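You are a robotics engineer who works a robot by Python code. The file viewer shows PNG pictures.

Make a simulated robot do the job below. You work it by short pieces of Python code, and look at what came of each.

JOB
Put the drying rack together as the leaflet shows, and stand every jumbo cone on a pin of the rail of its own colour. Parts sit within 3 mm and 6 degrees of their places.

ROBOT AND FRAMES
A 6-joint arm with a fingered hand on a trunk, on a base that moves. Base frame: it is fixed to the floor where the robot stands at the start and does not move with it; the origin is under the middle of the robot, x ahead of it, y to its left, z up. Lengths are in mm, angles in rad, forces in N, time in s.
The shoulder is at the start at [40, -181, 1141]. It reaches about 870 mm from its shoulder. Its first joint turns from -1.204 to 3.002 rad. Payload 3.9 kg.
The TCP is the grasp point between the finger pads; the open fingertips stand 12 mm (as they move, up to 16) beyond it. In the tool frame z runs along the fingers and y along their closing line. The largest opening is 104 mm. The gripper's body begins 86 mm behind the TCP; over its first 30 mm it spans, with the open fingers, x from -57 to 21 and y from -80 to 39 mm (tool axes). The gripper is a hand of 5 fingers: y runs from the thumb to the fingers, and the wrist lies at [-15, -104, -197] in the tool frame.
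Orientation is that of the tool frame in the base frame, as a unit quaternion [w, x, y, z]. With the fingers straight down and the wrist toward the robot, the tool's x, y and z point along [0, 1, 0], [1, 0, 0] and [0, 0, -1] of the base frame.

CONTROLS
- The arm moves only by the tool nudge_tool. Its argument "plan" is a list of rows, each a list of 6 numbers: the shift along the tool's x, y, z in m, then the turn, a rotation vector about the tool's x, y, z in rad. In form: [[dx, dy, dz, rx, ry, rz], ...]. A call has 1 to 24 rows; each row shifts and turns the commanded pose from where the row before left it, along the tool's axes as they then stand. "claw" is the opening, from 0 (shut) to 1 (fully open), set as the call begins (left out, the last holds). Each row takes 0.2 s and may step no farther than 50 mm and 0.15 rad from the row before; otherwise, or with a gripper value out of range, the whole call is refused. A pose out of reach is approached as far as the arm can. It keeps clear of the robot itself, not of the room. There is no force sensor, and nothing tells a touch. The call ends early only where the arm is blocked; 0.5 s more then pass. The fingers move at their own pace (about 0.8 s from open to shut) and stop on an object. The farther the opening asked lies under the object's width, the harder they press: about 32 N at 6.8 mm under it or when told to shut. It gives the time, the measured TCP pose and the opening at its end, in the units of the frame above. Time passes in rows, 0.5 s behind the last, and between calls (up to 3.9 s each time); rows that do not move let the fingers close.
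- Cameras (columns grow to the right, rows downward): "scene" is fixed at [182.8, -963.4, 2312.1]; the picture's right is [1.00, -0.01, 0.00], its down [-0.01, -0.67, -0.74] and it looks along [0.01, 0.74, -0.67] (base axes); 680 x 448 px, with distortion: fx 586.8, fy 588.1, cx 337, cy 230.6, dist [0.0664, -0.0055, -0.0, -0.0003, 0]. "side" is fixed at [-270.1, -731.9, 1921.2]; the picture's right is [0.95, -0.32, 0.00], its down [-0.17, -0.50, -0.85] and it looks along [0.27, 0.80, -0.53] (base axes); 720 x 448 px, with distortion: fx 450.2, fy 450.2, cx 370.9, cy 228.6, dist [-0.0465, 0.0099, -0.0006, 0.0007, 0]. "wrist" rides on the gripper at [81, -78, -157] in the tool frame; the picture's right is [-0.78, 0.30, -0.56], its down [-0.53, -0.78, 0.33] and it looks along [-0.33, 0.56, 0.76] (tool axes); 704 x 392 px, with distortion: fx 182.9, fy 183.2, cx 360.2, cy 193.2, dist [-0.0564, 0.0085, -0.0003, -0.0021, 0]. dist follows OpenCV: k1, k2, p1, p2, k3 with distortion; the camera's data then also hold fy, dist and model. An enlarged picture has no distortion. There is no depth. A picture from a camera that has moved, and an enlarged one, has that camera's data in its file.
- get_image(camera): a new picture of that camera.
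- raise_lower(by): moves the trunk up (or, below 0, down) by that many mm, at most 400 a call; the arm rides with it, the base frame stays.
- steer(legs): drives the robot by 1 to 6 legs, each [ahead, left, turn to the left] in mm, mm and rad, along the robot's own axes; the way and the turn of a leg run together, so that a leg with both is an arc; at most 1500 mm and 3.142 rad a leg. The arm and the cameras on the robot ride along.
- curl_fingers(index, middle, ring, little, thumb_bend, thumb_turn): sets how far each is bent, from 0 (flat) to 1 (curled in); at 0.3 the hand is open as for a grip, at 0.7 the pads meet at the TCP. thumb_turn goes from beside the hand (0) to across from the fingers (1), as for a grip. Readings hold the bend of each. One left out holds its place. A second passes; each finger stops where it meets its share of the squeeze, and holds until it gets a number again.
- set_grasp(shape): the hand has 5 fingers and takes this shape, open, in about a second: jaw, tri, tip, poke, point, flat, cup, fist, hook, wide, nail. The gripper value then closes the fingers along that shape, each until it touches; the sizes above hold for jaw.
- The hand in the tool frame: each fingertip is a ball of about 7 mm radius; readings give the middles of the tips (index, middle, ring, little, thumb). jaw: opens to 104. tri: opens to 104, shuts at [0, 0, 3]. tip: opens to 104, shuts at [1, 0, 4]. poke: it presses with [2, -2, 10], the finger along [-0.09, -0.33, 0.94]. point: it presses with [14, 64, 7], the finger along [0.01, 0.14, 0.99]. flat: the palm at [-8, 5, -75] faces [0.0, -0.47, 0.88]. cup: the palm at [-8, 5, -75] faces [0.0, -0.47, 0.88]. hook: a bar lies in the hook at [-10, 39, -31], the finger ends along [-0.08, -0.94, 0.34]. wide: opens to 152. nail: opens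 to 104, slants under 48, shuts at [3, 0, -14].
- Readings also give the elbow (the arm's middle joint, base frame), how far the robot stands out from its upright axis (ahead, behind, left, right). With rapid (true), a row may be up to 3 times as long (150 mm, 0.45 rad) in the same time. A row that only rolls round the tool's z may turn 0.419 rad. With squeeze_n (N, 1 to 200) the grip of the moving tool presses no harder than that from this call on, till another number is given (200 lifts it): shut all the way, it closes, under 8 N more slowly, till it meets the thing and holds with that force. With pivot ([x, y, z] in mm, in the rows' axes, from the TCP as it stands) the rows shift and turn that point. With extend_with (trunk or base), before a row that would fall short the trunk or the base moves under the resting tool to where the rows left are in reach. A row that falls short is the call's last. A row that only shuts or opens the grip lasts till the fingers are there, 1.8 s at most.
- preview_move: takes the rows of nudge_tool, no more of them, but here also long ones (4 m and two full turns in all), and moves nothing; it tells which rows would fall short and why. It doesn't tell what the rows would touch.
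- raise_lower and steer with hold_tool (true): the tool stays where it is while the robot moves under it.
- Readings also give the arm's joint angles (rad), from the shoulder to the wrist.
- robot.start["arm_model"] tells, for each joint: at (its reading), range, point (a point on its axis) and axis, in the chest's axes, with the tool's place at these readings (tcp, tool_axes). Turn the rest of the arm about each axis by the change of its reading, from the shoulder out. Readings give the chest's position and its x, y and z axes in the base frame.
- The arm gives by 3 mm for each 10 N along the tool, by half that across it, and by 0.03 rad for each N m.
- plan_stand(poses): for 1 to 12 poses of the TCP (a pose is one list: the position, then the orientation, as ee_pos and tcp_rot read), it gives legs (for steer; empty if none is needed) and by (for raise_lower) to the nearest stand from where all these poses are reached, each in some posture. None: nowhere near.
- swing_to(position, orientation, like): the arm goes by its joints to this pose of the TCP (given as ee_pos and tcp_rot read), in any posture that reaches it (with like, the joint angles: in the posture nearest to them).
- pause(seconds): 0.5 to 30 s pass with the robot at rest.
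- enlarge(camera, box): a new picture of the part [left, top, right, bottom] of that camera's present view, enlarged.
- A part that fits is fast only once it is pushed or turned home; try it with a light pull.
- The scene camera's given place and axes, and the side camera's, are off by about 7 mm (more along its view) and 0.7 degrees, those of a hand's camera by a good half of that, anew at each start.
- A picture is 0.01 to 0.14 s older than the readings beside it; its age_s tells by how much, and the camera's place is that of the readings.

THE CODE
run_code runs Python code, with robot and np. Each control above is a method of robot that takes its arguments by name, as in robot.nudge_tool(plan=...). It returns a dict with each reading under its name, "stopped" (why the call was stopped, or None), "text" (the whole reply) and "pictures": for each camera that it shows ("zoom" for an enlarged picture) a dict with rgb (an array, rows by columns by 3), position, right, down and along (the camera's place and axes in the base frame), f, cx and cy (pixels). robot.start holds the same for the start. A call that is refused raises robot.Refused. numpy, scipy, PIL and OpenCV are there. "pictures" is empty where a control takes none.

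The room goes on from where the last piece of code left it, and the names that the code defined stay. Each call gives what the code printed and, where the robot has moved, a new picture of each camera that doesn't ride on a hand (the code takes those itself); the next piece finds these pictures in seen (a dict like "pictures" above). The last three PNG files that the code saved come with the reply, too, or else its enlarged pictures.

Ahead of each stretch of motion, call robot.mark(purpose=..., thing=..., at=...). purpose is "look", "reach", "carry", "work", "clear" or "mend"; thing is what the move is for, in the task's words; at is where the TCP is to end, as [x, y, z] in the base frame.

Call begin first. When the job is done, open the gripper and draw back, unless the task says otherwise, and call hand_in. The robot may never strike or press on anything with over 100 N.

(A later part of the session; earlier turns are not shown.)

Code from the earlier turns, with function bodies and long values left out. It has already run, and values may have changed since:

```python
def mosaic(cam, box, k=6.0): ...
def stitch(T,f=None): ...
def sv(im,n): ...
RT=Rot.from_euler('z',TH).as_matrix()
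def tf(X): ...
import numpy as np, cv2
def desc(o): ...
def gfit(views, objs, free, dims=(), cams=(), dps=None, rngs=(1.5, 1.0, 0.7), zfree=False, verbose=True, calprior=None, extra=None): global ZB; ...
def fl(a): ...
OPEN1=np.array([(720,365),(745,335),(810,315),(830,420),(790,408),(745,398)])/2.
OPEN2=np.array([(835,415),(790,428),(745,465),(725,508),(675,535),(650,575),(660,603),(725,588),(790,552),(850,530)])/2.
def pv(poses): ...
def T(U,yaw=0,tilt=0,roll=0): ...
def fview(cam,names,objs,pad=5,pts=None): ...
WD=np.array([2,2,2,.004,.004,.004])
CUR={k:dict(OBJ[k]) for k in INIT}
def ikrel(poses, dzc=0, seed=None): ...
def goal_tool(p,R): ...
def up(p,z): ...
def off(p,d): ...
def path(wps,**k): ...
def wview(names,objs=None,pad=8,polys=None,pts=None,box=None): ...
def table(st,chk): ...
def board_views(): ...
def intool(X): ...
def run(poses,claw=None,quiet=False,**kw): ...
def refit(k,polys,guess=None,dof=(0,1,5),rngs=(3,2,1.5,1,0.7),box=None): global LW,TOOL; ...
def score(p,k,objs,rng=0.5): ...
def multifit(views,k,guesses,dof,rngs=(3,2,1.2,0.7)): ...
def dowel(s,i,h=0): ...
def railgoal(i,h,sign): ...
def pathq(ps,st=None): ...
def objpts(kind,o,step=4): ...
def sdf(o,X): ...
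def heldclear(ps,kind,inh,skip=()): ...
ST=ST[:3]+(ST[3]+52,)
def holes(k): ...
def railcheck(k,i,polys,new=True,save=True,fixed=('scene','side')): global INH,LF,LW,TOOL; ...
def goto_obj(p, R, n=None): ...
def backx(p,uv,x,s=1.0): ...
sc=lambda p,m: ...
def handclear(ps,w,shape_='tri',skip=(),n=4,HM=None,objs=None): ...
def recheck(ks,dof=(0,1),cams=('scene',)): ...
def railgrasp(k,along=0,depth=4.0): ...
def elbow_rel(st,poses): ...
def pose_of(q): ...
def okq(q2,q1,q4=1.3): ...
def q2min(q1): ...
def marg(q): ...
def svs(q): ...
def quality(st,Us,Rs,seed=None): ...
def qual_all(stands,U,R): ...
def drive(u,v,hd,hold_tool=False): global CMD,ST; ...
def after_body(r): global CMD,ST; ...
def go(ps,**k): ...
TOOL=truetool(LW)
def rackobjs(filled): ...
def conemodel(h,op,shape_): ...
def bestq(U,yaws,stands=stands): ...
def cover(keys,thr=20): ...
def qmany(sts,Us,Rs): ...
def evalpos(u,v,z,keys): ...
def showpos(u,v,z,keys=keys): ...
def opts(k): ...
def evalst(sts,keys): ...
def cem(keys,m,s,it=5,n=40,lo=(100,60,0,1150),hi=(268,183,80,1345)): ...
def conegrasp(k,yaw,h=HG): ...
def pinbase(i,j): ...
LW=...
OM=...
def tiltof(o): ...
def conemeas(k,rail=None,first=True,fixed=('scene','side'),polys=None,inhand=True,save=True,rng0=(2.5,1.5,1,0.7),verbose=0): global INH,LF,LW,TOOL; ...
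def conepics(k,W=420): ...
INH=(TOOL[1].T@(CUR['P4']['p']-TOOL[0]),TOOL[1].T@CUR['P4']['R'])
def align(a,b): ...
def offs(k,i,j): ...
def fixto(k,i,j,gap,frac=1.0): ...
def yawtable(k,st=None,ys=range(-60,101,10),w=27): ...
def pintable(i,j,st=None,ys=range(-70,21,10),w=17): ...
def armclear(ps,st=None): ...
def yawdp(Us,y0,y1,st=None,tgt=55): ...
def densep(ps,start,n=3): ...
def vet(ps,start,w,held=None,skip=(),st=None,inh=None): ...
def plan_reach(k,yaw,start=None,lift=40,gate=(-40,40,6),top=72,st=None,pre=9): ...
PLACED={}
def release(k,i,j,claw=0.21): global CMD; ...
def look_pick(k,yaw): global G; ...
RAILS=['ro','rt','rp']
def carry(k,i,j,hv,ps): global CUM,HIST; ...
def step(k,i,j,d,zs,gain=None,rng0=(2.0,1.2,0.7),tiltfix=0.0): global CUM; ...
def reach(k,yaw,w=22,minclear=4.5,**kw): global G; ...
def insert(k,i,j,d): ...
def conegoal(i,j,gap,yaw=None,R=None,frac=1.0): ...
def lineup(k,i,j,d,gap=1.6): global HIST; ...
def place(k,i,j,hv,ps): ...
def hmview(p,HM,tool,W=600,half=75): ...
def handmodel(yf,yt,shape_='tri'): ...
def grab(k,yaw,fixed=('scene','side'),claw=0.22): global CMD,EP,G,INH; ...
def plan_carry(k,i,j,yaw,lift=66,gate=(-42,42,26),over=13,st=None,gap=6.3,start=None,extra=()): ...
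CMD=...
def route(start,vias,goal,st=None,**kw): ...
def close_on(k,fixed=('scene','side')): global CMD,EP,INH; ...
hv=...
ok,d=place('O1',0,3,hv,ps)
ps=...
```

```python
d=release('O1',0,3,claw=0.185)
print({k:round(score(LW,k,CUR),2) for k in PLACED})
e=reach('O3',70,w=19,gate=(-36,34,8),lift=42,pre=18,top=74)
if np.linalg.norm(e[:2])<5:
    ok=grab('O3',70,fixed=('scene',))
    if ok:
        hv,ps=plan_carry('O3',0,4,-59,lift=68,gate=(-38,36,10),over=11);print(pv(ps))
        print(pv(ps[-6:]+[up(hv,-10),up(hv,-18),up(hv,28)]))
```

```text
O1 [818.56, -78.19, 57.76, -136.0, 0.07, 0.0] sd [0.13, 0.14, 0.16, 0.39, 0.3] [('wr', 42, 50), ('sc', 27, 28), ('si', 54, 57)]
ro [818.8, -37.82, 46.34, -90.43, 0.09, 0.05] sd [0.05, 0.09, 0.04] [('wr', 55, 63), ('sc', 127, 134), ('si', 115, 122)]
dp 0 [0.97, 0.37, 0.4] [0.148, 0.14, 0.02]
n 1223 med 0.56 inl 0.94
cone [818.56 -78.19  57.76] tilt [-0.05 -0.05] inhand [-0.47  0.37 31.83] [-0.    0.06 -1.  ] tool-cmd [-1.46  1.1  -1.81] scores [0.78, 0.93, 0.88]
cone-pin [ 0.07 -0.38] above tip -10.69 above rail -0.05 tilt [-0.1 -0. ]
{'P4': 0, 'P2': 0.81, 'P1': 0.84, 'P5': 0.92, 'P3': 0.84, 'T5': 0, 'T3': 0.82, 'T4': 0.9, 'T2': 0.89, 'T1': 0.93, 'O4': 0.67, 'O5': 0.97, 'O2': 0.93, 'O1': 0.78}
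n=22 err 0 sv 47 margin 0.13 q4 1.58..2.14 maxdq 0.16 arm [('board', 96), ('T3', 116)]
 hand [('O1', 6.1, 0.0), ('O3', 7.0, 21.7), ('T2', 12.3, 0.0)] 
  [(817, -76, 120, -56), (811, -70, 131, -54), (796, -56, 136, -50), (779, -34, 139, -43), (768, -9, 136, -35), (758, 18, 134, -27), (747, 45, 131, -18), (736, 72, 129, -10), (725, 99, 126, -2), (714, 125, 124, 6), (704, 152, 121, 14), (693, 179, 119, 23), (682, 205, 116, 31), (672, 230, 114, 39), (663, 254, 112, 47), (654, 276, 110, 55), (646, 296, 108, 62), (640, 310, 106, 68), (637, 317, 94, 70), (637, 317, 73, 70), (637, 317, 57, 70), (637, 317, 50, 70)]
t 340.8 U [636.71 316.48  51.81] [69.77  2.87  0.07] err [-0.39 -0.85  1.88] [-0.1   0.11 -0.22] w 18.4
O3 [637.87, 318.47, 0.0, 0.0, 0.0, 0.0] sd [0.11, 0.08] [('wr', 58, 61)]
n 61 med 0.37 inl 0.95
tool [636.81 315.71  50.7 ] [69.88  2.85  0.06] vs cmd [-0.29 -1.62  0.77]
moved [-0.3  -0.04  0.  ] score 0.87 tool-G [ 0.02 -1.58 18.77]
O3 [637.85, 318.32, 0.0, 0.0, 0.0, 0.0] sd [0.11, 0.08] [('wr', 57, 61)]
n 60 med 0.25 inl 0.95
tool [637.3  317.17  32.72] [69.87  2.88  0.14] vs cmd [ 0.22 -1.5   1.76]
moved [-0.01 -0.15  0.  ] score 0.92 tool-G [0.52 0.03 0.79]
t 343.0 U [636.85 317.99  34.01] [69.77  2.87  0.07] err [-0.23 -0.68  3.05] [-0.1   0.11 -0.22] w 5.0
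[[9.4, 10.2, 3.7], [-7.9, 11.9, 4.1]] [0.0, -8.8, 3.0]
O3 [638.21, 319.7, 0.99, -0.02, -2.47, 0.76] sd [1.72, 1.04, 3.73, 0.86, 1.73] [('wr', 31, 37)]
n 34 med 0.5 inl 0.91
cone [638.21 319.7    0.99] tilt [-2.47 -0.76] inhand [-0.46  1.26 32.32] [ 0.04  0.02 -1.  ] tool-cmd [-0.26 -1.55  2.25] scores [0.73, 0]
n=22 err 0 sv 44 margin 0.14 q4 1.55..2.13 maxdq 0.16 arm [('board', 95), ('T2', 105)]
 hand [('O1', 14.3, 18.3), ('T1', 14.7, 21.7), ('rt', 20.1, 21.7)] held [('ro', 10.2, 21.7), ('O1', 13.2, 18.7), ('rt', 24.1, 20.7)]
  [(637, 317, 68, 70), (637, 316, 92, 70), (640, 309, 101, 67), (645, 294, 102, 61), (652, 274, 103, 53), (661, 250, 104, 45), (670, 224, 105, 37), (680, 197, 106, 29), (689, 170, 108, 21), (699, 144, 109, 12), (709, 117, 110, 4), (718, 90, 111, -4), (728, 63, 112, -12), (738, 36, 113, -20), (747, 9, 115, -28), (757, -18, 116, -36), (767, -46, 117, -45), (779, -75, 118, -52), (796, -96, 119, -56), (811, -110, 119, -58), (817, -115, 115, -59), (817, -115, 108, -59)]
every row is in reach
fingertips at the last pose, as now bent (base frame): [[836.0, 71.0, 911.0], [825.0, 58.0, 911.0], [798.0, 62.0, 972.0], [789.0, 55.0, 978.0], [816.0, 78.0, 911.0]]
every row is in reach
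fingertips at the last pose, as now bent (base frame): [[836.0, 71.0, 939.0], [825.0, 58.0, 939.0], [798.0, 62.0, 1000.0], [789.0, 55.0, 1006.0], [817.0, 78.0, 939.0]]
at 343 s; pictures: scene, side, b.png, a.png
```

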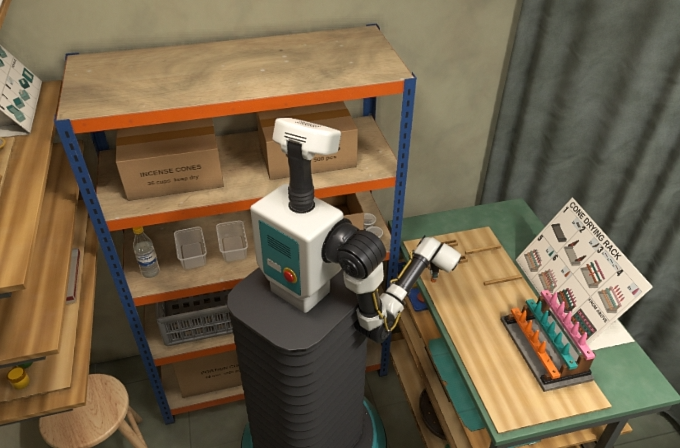

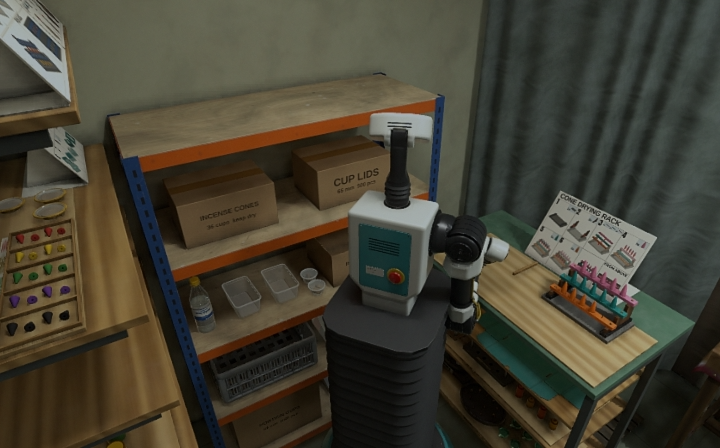

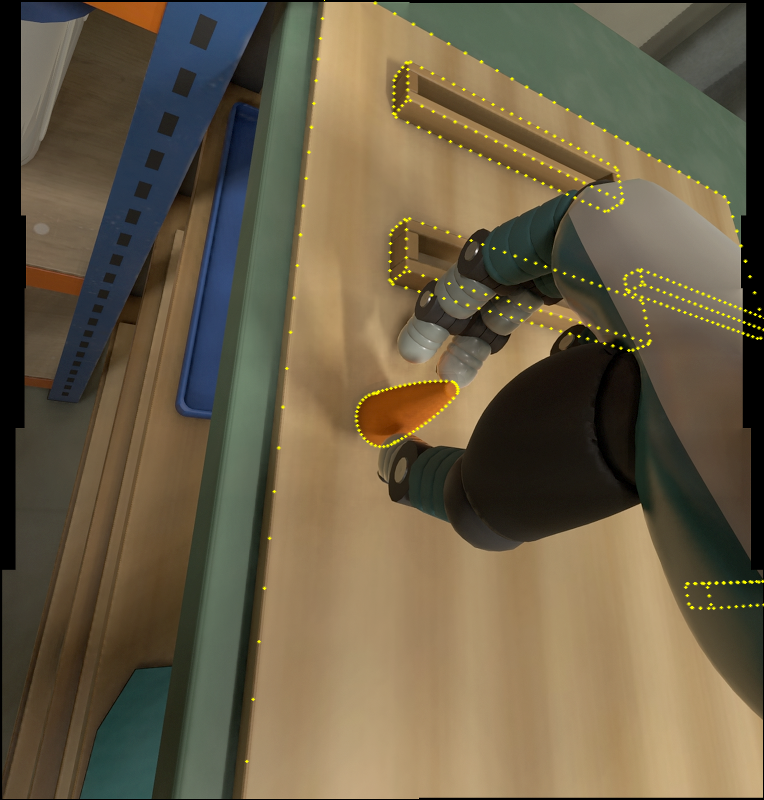

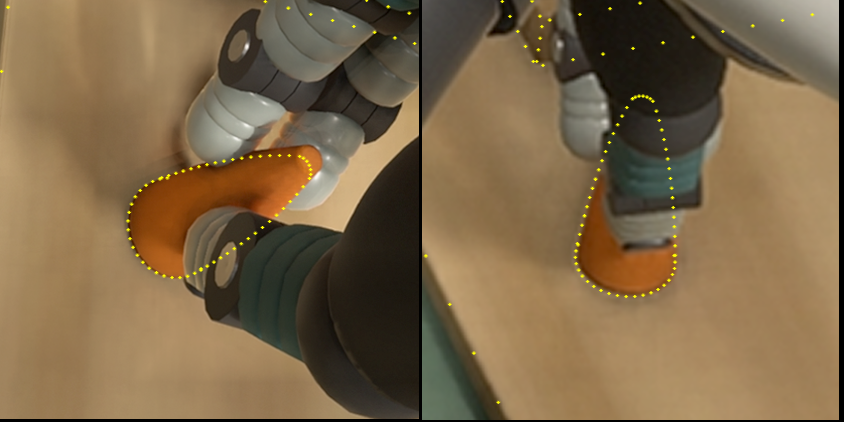

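```python
ax=np.array([-0.012,0.08,-1.]);ax/=np.linalg.norm(ax)
INH=(np.array([-0.3,1.2,32.6]),align(INH[1][:,2],ax)@INH[1])
conemeas('O3',fixed=('scene',),rng0=(1.2,0.8,0.6),save=False)
hv,ps=plan_carry('O3',0,4,-59,lift=68,gate=(-40,36,10),over=11)
ok,d=place('O3',0,4,hv,ps);print(ok)
print(handclear([TOOL],19,skip=('O3',)))
```

```text
O3 [638.19, 319.63, 0.33, -0.07, 1.49, -2.71] sd [1.47, 0.86, 3.22, 0.67, 1.47] [('wr', 35, 36)]
n 36 med 0.19 inl 0.97
cone [638.19 319.63   0.33] tilt [1.49 2.71] inhand [-0.46  1.12 32.92] [-0.01  0.1  -0.99] tool-cmd [ 0.02  0.04 -0.05] scores [1.0, 0]
n=22 err 0 sv 45 margin 0.14 q4 1.54..2.14 maxdq 0.16 arm [('board', 96), ('T4', 104)]
 hand [('T1', 14.6, 21.7), ('O1', 15.4, 18.3), ('rt', 20.4, 21.7)] held [('ro', 10.6, 21.7), ('O1', 14.0, 18.7), ('rt', 24.1, 20.7)]
  [(637, 317, 68, 70), (637, 316, 91, 70), (640, 307, 101, 67), (647, 289, 102, 61), (655, 266, 104, 54), (663, 243, 105, 45), (671, 220, 106, 37), (680, 196, 107, 29), (689, 171, 108, 21), (698, 144, 109, 13), (708, 117, 110, 4), (717, 91, 111, -4), (727, 64, 113, -12), (736, 37, 114, -20), (746, 10, 115, -28), (755, -18, 116, -36), (766, -46, 118, -45), (777, -74, 119, -52), (795, -95, 119, -57), (811, -109, 120, -58), (817, -115, 116, -59), (817, -115, 109, -59)]
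t 348.1 U [ 818.73 -113.59  107.91] [-58.68   3.93  -0.37] err [ 1.67  1.24 -1.11] [ 0.22 -0.17  0.3 ] w 6.5
O3 [820.08, -115.84, 75.76, -128.57, 2.29, -1.74] sd [0.13, 0.12, 0.17, 0.35, 0.29] [('wr', 36, 38), ('sc', 25, 30), ('si', 41, 47)]
ro [818.79, -37.83, 46.34, -90.44, 0.09, 0.05] sd [0.06, 0.09, 0.05] [('wr', 65, 66), ('sc', 125, 131), ('si', 93, 107)]
dp 0 [0.44, 0.05, 0.99] [0.047, 0.023, 0.078]
n 1213 med 0.55 inl 0.93
cone [ 820.08 -115.84   75.76] tilt [-0.07 -2.87] inhand [-0.38  0.88 32.45] [-0.04  0.11 -0.99] tool-cmd [ 1.97  2.   -0.96] scores [0.95, 0.67, 0.83]
cone-pin [1.9  1.97] above tip 7.37 above rail 18.01 tilt [-0.1 -2.9]
O3 [818.19, -117.18, 70.36, -129.03, 0.35, -0.34] sd [0.13, 0.12, 0.16, 0.35, 0.29] [('wr', 36, 38), ('sc', 22, 27), ('si', 37, 47)]
ro [818.78, -37.83, 46.34, -90.42, 0.09, 0.05] sd [0.06, 0.1, 0.05] [('wr', 63, 64), ('sc', 115, 119), ('si', 94, 105)]
dp 0 [0.35, -0.94, -0.6] [0.195, 0.054, 0.028]
n 1183 med 0.56 inl 0.92
cone [ 818.19 -117.18   70.36] tilt [ 0.04 -0.49] inhand [-0.42  0.83 32.59] [-0.04  0.11 -0.99] tool-cmd [ 1.73  2.22 -0.44] scores [0.95, 0.81, 0.68]
cone-pin [0.01 0.63] above tip 1.97 above rail 12.61 tilt [ 0.  -0.5]
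  cmd [-1.52 -1.57 -5.77] got [-1.89 -1.34 -5.4 ] turned 2.6
O3 [818.16, -117.09, 64.2, -129.0, 0.44, -0.16] sd [0.15, 0.14, 0.18, 0.36, 0.31] [('wr', 37, 38), ('sc', 26, 29), ('si', 39, 47)]
ro [818.79, -37.85, 46.34, -90.42, 0.09, 0.05] sd [0.06, 0.1, 0.05] [('wr', 57, 61), ('sc', 108, 112), ('si', 89, 101)]
dp 0 [0.57, -0.43, 1.37] [0.013, 0.098, -0.049]
n 1146 med 0.6 inl 0.94
cone [ 818.16 -117.09   64.2 ] tilt [-0.15 -0.44] inhand [-0.29  0.89 32.5 ] [-0.04  0.11 -0.99] tool-cmd [ 1.25  2.44 -0.52] scores [0.97, 0.62, 0.74]
cone-pin [-0.03  0.74] above tip -4.19 above rail 6.45 tilt [-0.1 -0.4]
  cmd [ 0.3  -0.19 -6.17] got [-0.04  0.11 -6.16] turned 0.0
O3 [817.76, -118.34, 57.77, -129.01, 0.18, -0.04] sd [0.13, 0.14, 0.16, 0.36, 0.29] [('wr', 37, 39), ('sc', 29, 29), ('si', 41, 47)]
ro [818.79, -37.87, 46.34, -90.42, 0.09, 0.05] sd [0.06, 0.1, 0.05] [('wr', 64, 64), ('sc', 106, 110), ('si', 85, 97)]
dp 0 [0.71, -0.4, -0.11] [0.073, 0.089, -0.119]
n 1106 med 0.56 inl 0.94
cone [ 817.76 -118.34   57.77] tilt [-0.08 -0.16] inhand [-0.83  0.82 32.8 ] [-0.04  0.11 -0.99] tool-cmd [1.4  2.01 0.29] scores [0.87, 1.0, 0.74]
cone-pin [-0.43 -0.49] above tip -10.62 above rail 0.02 tilt [-0.1 -0.2]
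  cmd [-0.07 -0.55 -6.95] got [-0.39 -1.24 -6.43] turned 0.0
True
[('O1', (5.5, 0, [0.0, -26.0, -12.0])), ('rt', (9.0, 0, [9.0, 24.0, -4.0])), ('T1', (10.2, 0, [10.0, 27.0, -9.0])), ('ro', (15.5, 0, [-9.0, 16.0, 4.0]))]
at 351 s; pictures: scene, side, a.png
```

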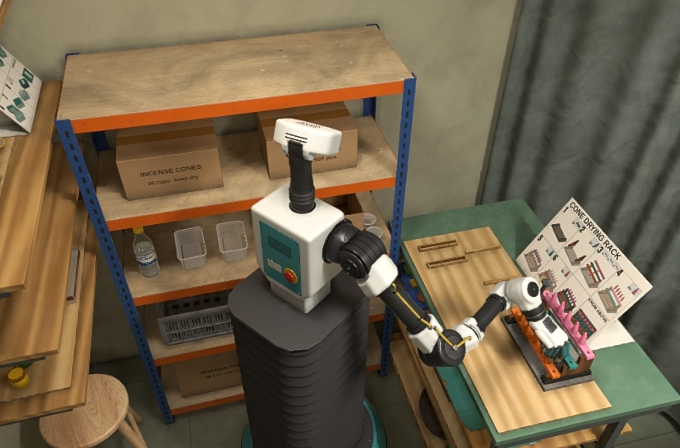

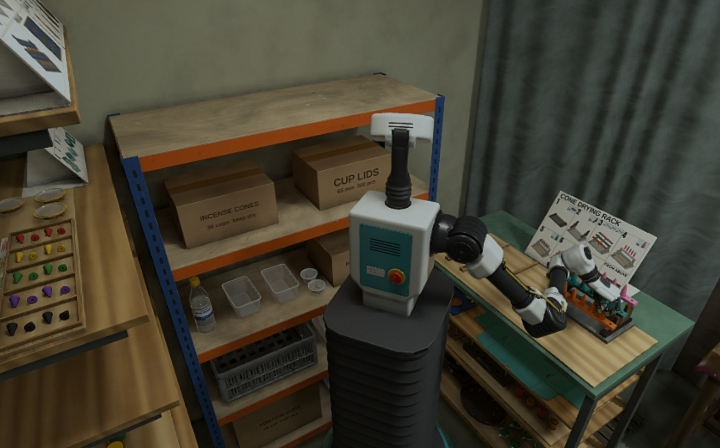

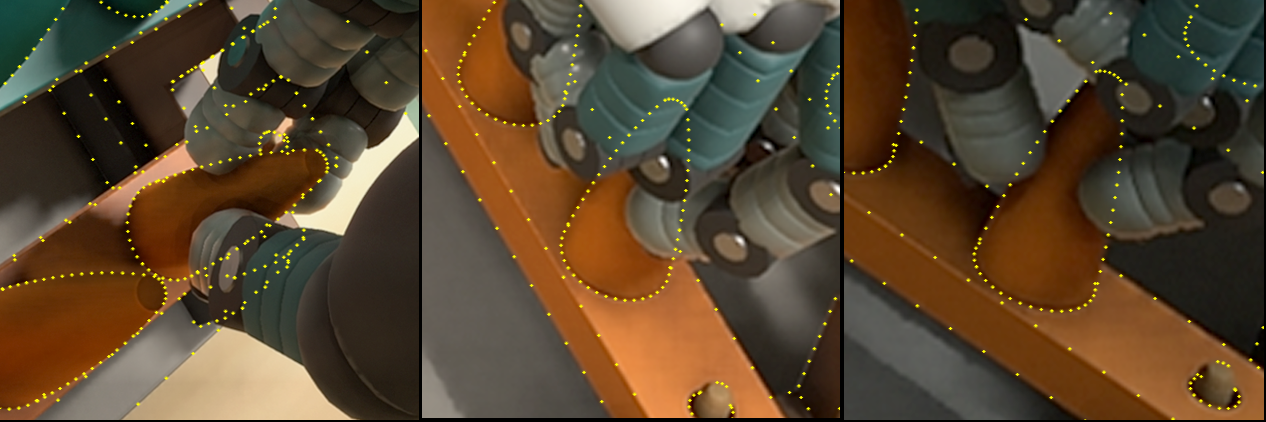

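```python
d=release('O3',0,4,claw=0.18)
a=tf(CMD[0])
mid=T([772,-62,140],-52,3,0);end=T([715,120,185],-5,3,0)
ps=route(CMD,[a+[0,0,42],a+[-24,28,47]],mid);vet(ps[1:],ps[0],19)
ps2=route(mid,[tf(mid[0])+[-6,14,4],tf(end[0])+[3,-10,-2]],end);vet(ps2,mid,104)
q,e,s,m=quality(ST,[tf(p) for p,R in ps+ps2],[R for p,R in ps+ps2]);print(s.min(),m.min(),pv(ps+ps2)[:60])
if e.max()<1 and s.min()>28 and handclear(densep(ps2,mid),104,n=1)[0][1][0]>12:
    robot.mark(purpose='clear',thing='orange cone',at=fl(end[0]))
    r=go(ps);r=go(ps2,claw=1.0)
    print('drawn back')
```

```text
O3 [817.64, -118.34, 57.82, -129.01, 0.12, -0.08] sd [0.13, 0.13, 0.16, 0.5, 0.33] [('wr', 37, 43), ('sc', 27, 30), ('si', 40, 48)]
ro [818.8, -37.85, 46.34, -90.42, 0.09, 0.05] sd [0.06, 0.1, 0.05] [('wr', 59, 61), ('sc', 105, 110), ('si', 93, 98)]
dp 0 [1.4, -0.55, 0.7] [0.092, 0.037, -0.101]
n 1100 med 0.57 inl 0.93
cone [ 817.64 -118.34   57.82] tilt [-0.02 -0.14] inhand [-0.78  1.04 30.65] [-0.04  0.11 -0.99] tool-cmd [ 1.2   1.92 -1.82] scores [0.77, 0.87, 0.75]
cone-pin [-0.56 -0.51] above tip -10.57 above rail 0.07 tilt [-0.  -0.1]
n=6 err 0 sv 38 margin 0.23 q4 1.54..1.87 maxdq 0.12 arm [('T4', 108), ('T2', 111)]
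 hand [('O3', 3.8, 0.0), ('O1', 9.8, 0.0), ('T1', 12.4, 0.0)] 
  [(817, -114, 117, -59), (812, -108, 128, -58), (800, -94, 134, -54), (786, -78, 137, -52), (776, -67, 139, -52), (772, -62, 140, -52)]
n=10 err 0 sv 41 margin 0.17 q4 1.89..2.19 maxdq 0.14 arm [('board', 125), ('O5', 163)]
 hand [('O3', 30.6, 0.0), ('O1', 32.9, 1.0), ('O2', 42.0, 2.7)] 
  [(768, -52, 143, -52), (762, -35, 147, -49), (755, -11, 153, -42), (746, 17, 160, -34), (738, 43, 167, -26), (731, 68, 173, -18), (725, 88, 178, -12), (720, 103, 181, -7), (717, 114, 184, -5), (715, 120, 185, -5)]
38.259545163661016 0.17252672157828153 every row is in reach
fingertips at the last pose, as now be
t 354.2 U [770.48 -63.45 140.41] [-51.67   3.38   0.16] err [-1.52 -1.45  0.41] [-0.2  -0.36  0.34] w 18.7
t 356.7 U [714.83 118.74 184.81] [-4.88  3.31 -0.32] err [-0.17 -1.26 -0.19] [-0.34 -0.28  0.11] w 95.7
drawn back
at 357 s; pictures: scene, side, a.png
```

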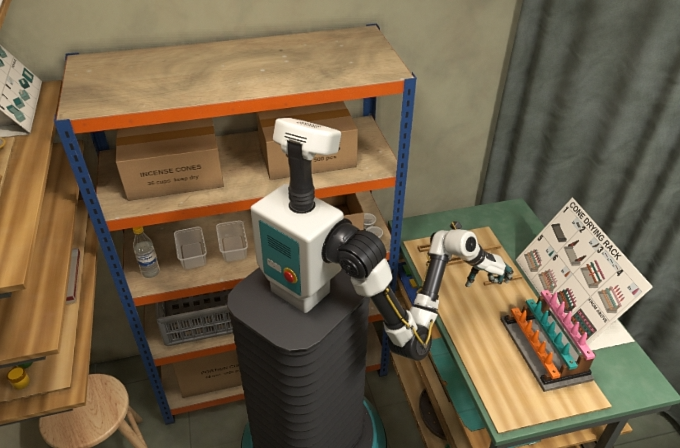

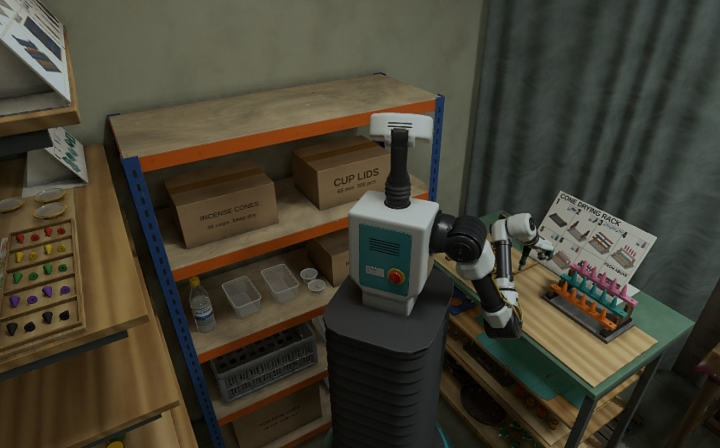

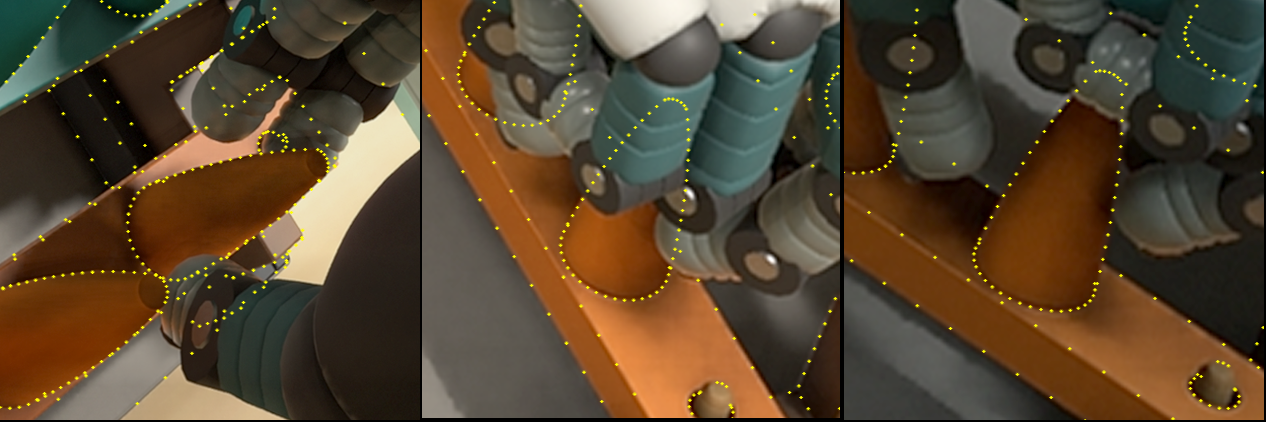

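```python
allk=list(PLACED)+['ro','rt','rp','sA','sB','base']
vs=[fview(c,allk,CUR,7) for c in ('scene','side')]
LW=wview([],polys=OPEN1+OPEN2 if False else OM);gfit([(LW,allk)],CUR,{},dps={0:WD},rngs=(2.5,1.5,1,0.7),verbose=0)
old=dict(CUR);ob=dict(CUR)
fr={k:[0,1,3,4] for k in PLACED};fr.update({k:[0,1,5] for k in RAILS})
gfit([(p,allk) for p in vs],ob,fr,rngs=(1.5,1.0,0.7),verbose=0)
for k,(i,j) in sorted(PLACED.items(),key=lambda x:(-x[1][0],x[1][1])):
    d=RT.T@(ob[k]['p']-pinbase(i,j));print(k,(i,j),'off pin',d.round(1),'tilt',np.linalg.norm(tiltof(ob[k])).round(1),'score',[round(score(p,k,ob),2) for p in vs])
for i,k in enumerate(RAILS):
    hs=sorted(holes(k),key=lambda h:-tf(h)[1]);print(k,[(RT.T@(h-dowel(s,i))).round(1).tolist() for h,s in zip(hs,('sA','sB'))],'shift',(RT.T@(ob[k]['p']-old[k]['p'])).round(1),[round(score(p,k,ob),2) for p in vs])
for k in ('sA','sB','base'): print(k,desc(CUR[k]),[round(score(p,k,ob),2) for p in vs])
sv(cv2.resize(vs[0]['rgb'],None,fx=1.6,fy=1.6,interpolation=cv2.INTER_CUBIC),'a.png')
sv(cv2.resize((255*(vs[1]['rgb']/255.)**0.75).astype(np.uint8),None,fx=1.6,fy=1.6,interpolation=cv2.INTER_CUBIC),'b.png')
p=stitch(mosaic('scene',[395,185,680,448]),2300);sv(p['rgb'],'c.png')
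```

```text
P4 (2, 0) off pin [-0.2 -0.6 -0.1] tilt 1.1 score [0.92, 0.85]
P2 (2, 1) off pin [ 0.2 -1.  -0.1] tilt 0.8 score [0.9, 0.95]
P1 (2, 2) off pin [-0.3  0.3 -0.1] tilt 1.0 score [0.93, 0.92]
P5 (2, 3) off pin [-0.4 -0.  -0.2] tilt 0.6 score [0.92, 0.97]
P3 (2, 4) off pin [-0.4  0.2 -0.1] tilt 0.7 score [0.93, 0.98]
T5 (1, 0) off pin [-1.1 -0.4  0. ] tilt 0.7 score [0.95, 0.98]
T3 (1, 1) off pin [-0.1  0.7  0. ] tilt 0.6 score [0.95, 0.95]
T4 (1, 2) off pin [-0.4 -0.2 -0. ] tilt 0.7 score [0.9, 0.98]
T2 (1, 3) off pin [-0.6 -0.  -0.1] tilt 0.5 score [0.95, 0.98]
T1 (1, 4) off pin [-0.3 -0.8 -0.2] tilt 0.5 score [0.95, 1.0]
O4 (0, 0) off pin [ 0.5 -0.6 -0.2] tilt 0.8 score [0.95, 0.97]
O5 (0, 1) off pin [-1.1 -0.3 -0.2] tilt 0.5 score [0.9, 0.93]
O2 (0, 2) off pin [-0.   0.5 -0. ] tilt 0.4 score [0.92, 0.92]
O1 (0, 3) off pin [ 0.1 -0.4 -0. ] tilt 0.2 score [0.95, 0.92]
O3 (0, 4) off pin [-0.6 -0.5  0.1] tilt 0.3 score [0.93, 0.89]
ro [[1.3, -0.4, -0.0], [-0.9, -0.7, -0.4]] shift [-0.1 -0.1  0. ] [0.96, 0.92]
rt [[0.6, -0.8, -0.0], [-1.2, -1.1, 0.1]] shift [-0. -0.  0.] [0.97, 0.96]
rp [[-1.0, -0.1, 0.4], [-1.0, -0.3, 0.1]] shift [ 0.1 -0.1  0. ] [0.92, 0.95]
sA [864.39, 77.04, 16.0, 0.02, 0.0, -0.68] [0.52, 0.63]
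sB [864.91, -152.0, 16.0, 0.17, 0.0, -0.25] [0.59, 0.53]
base [865.2, -37.04, 0.0, -0.02, 0.0, 0.0] [0.73, 0.64]
at 365 s; pictures: a.png, b.png, c.png
```

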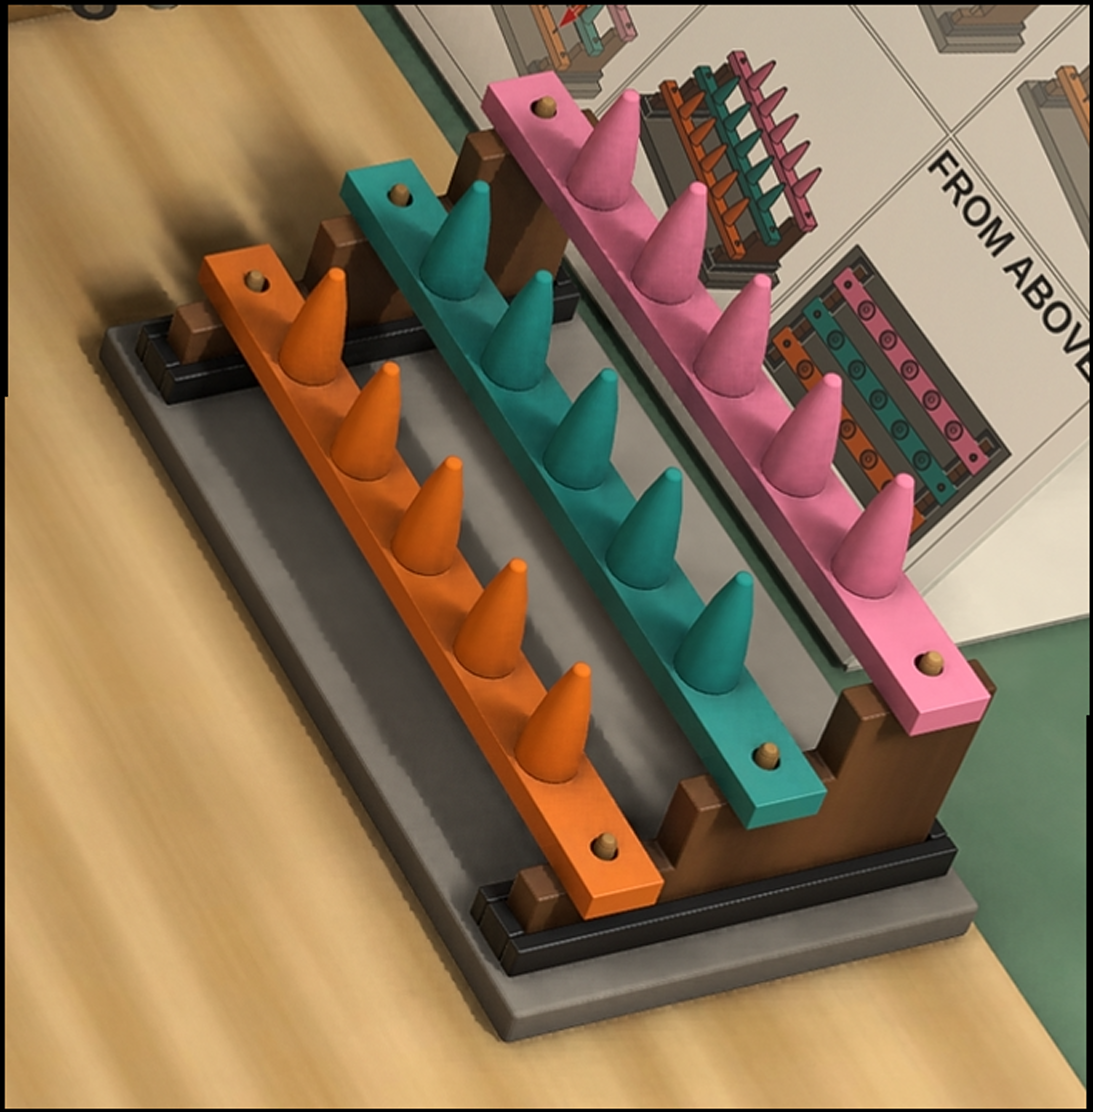

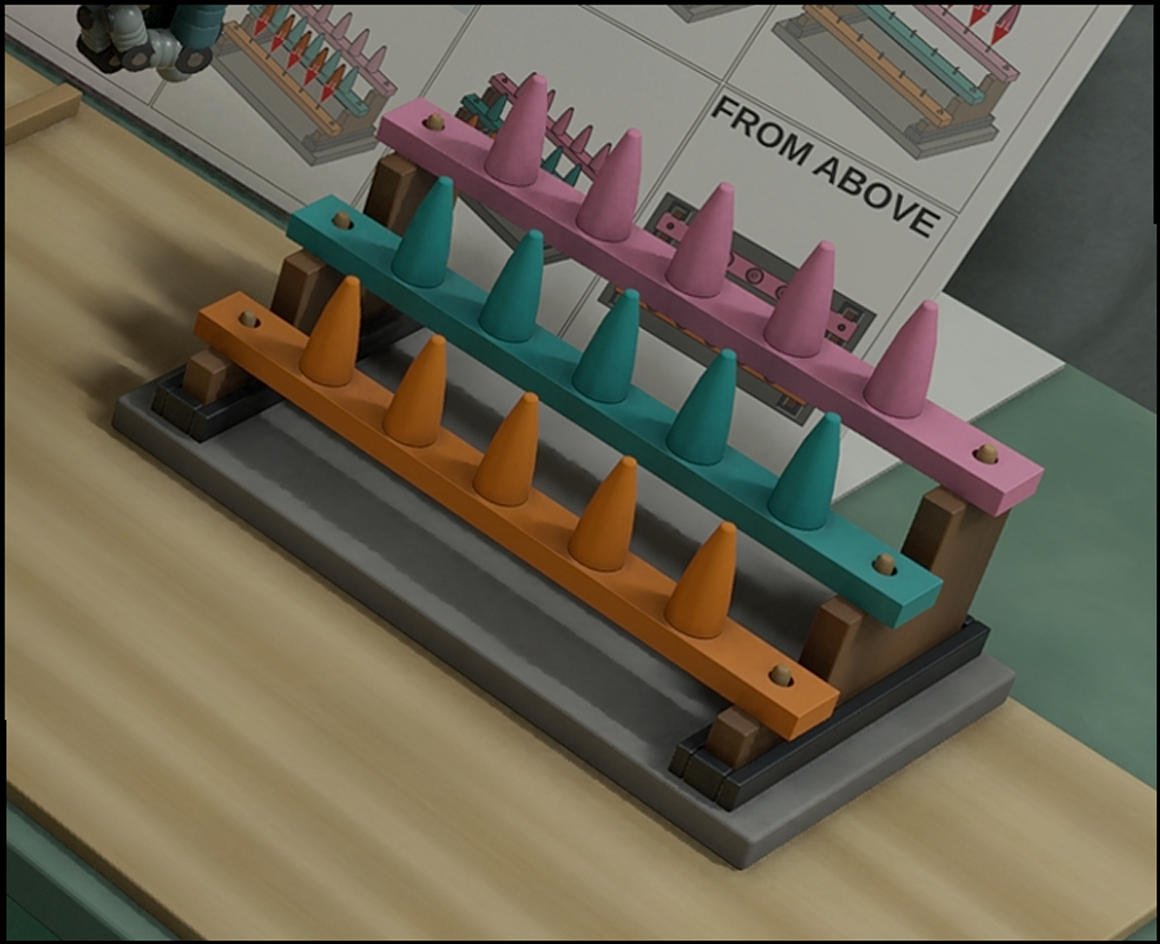

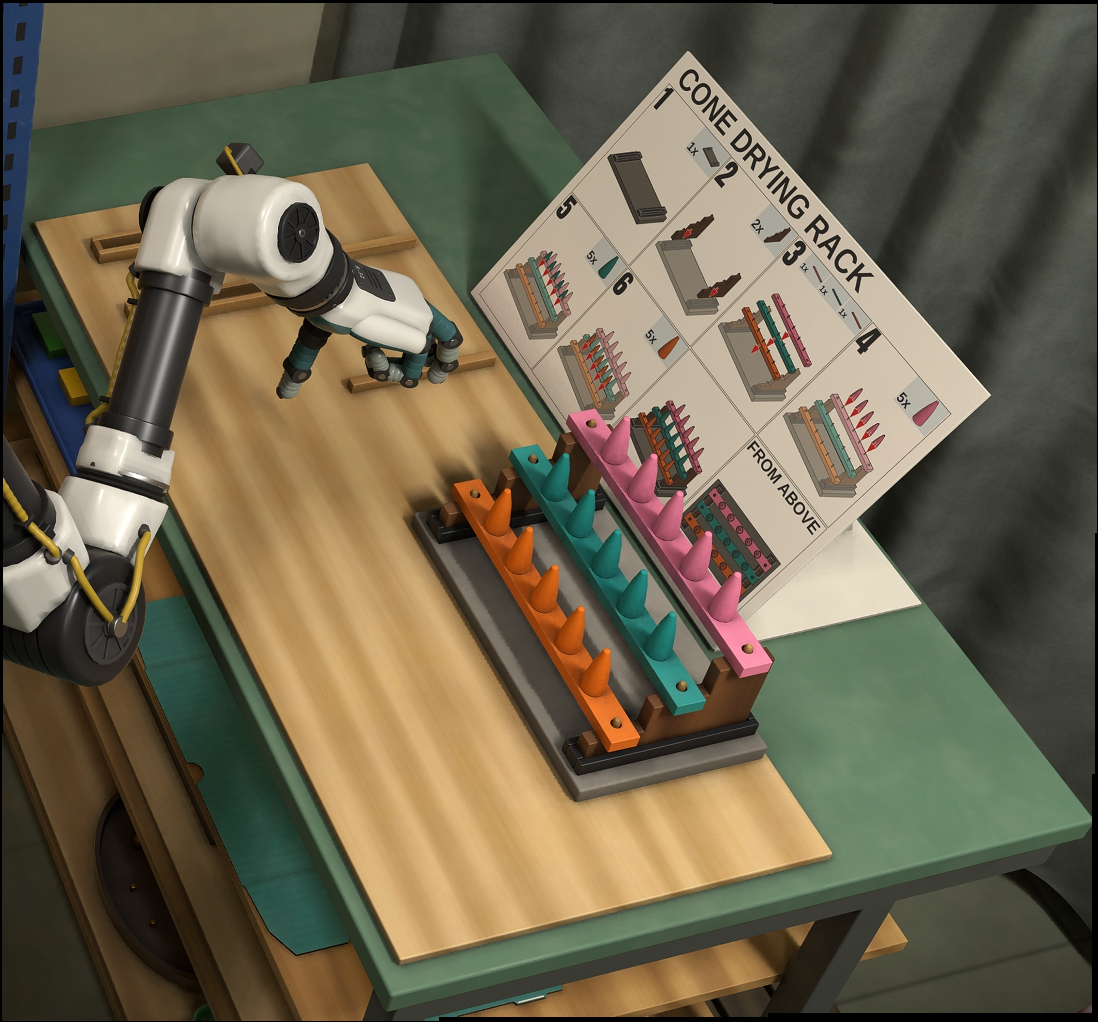

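Request:
hand_in()

```text
Handed in.
```

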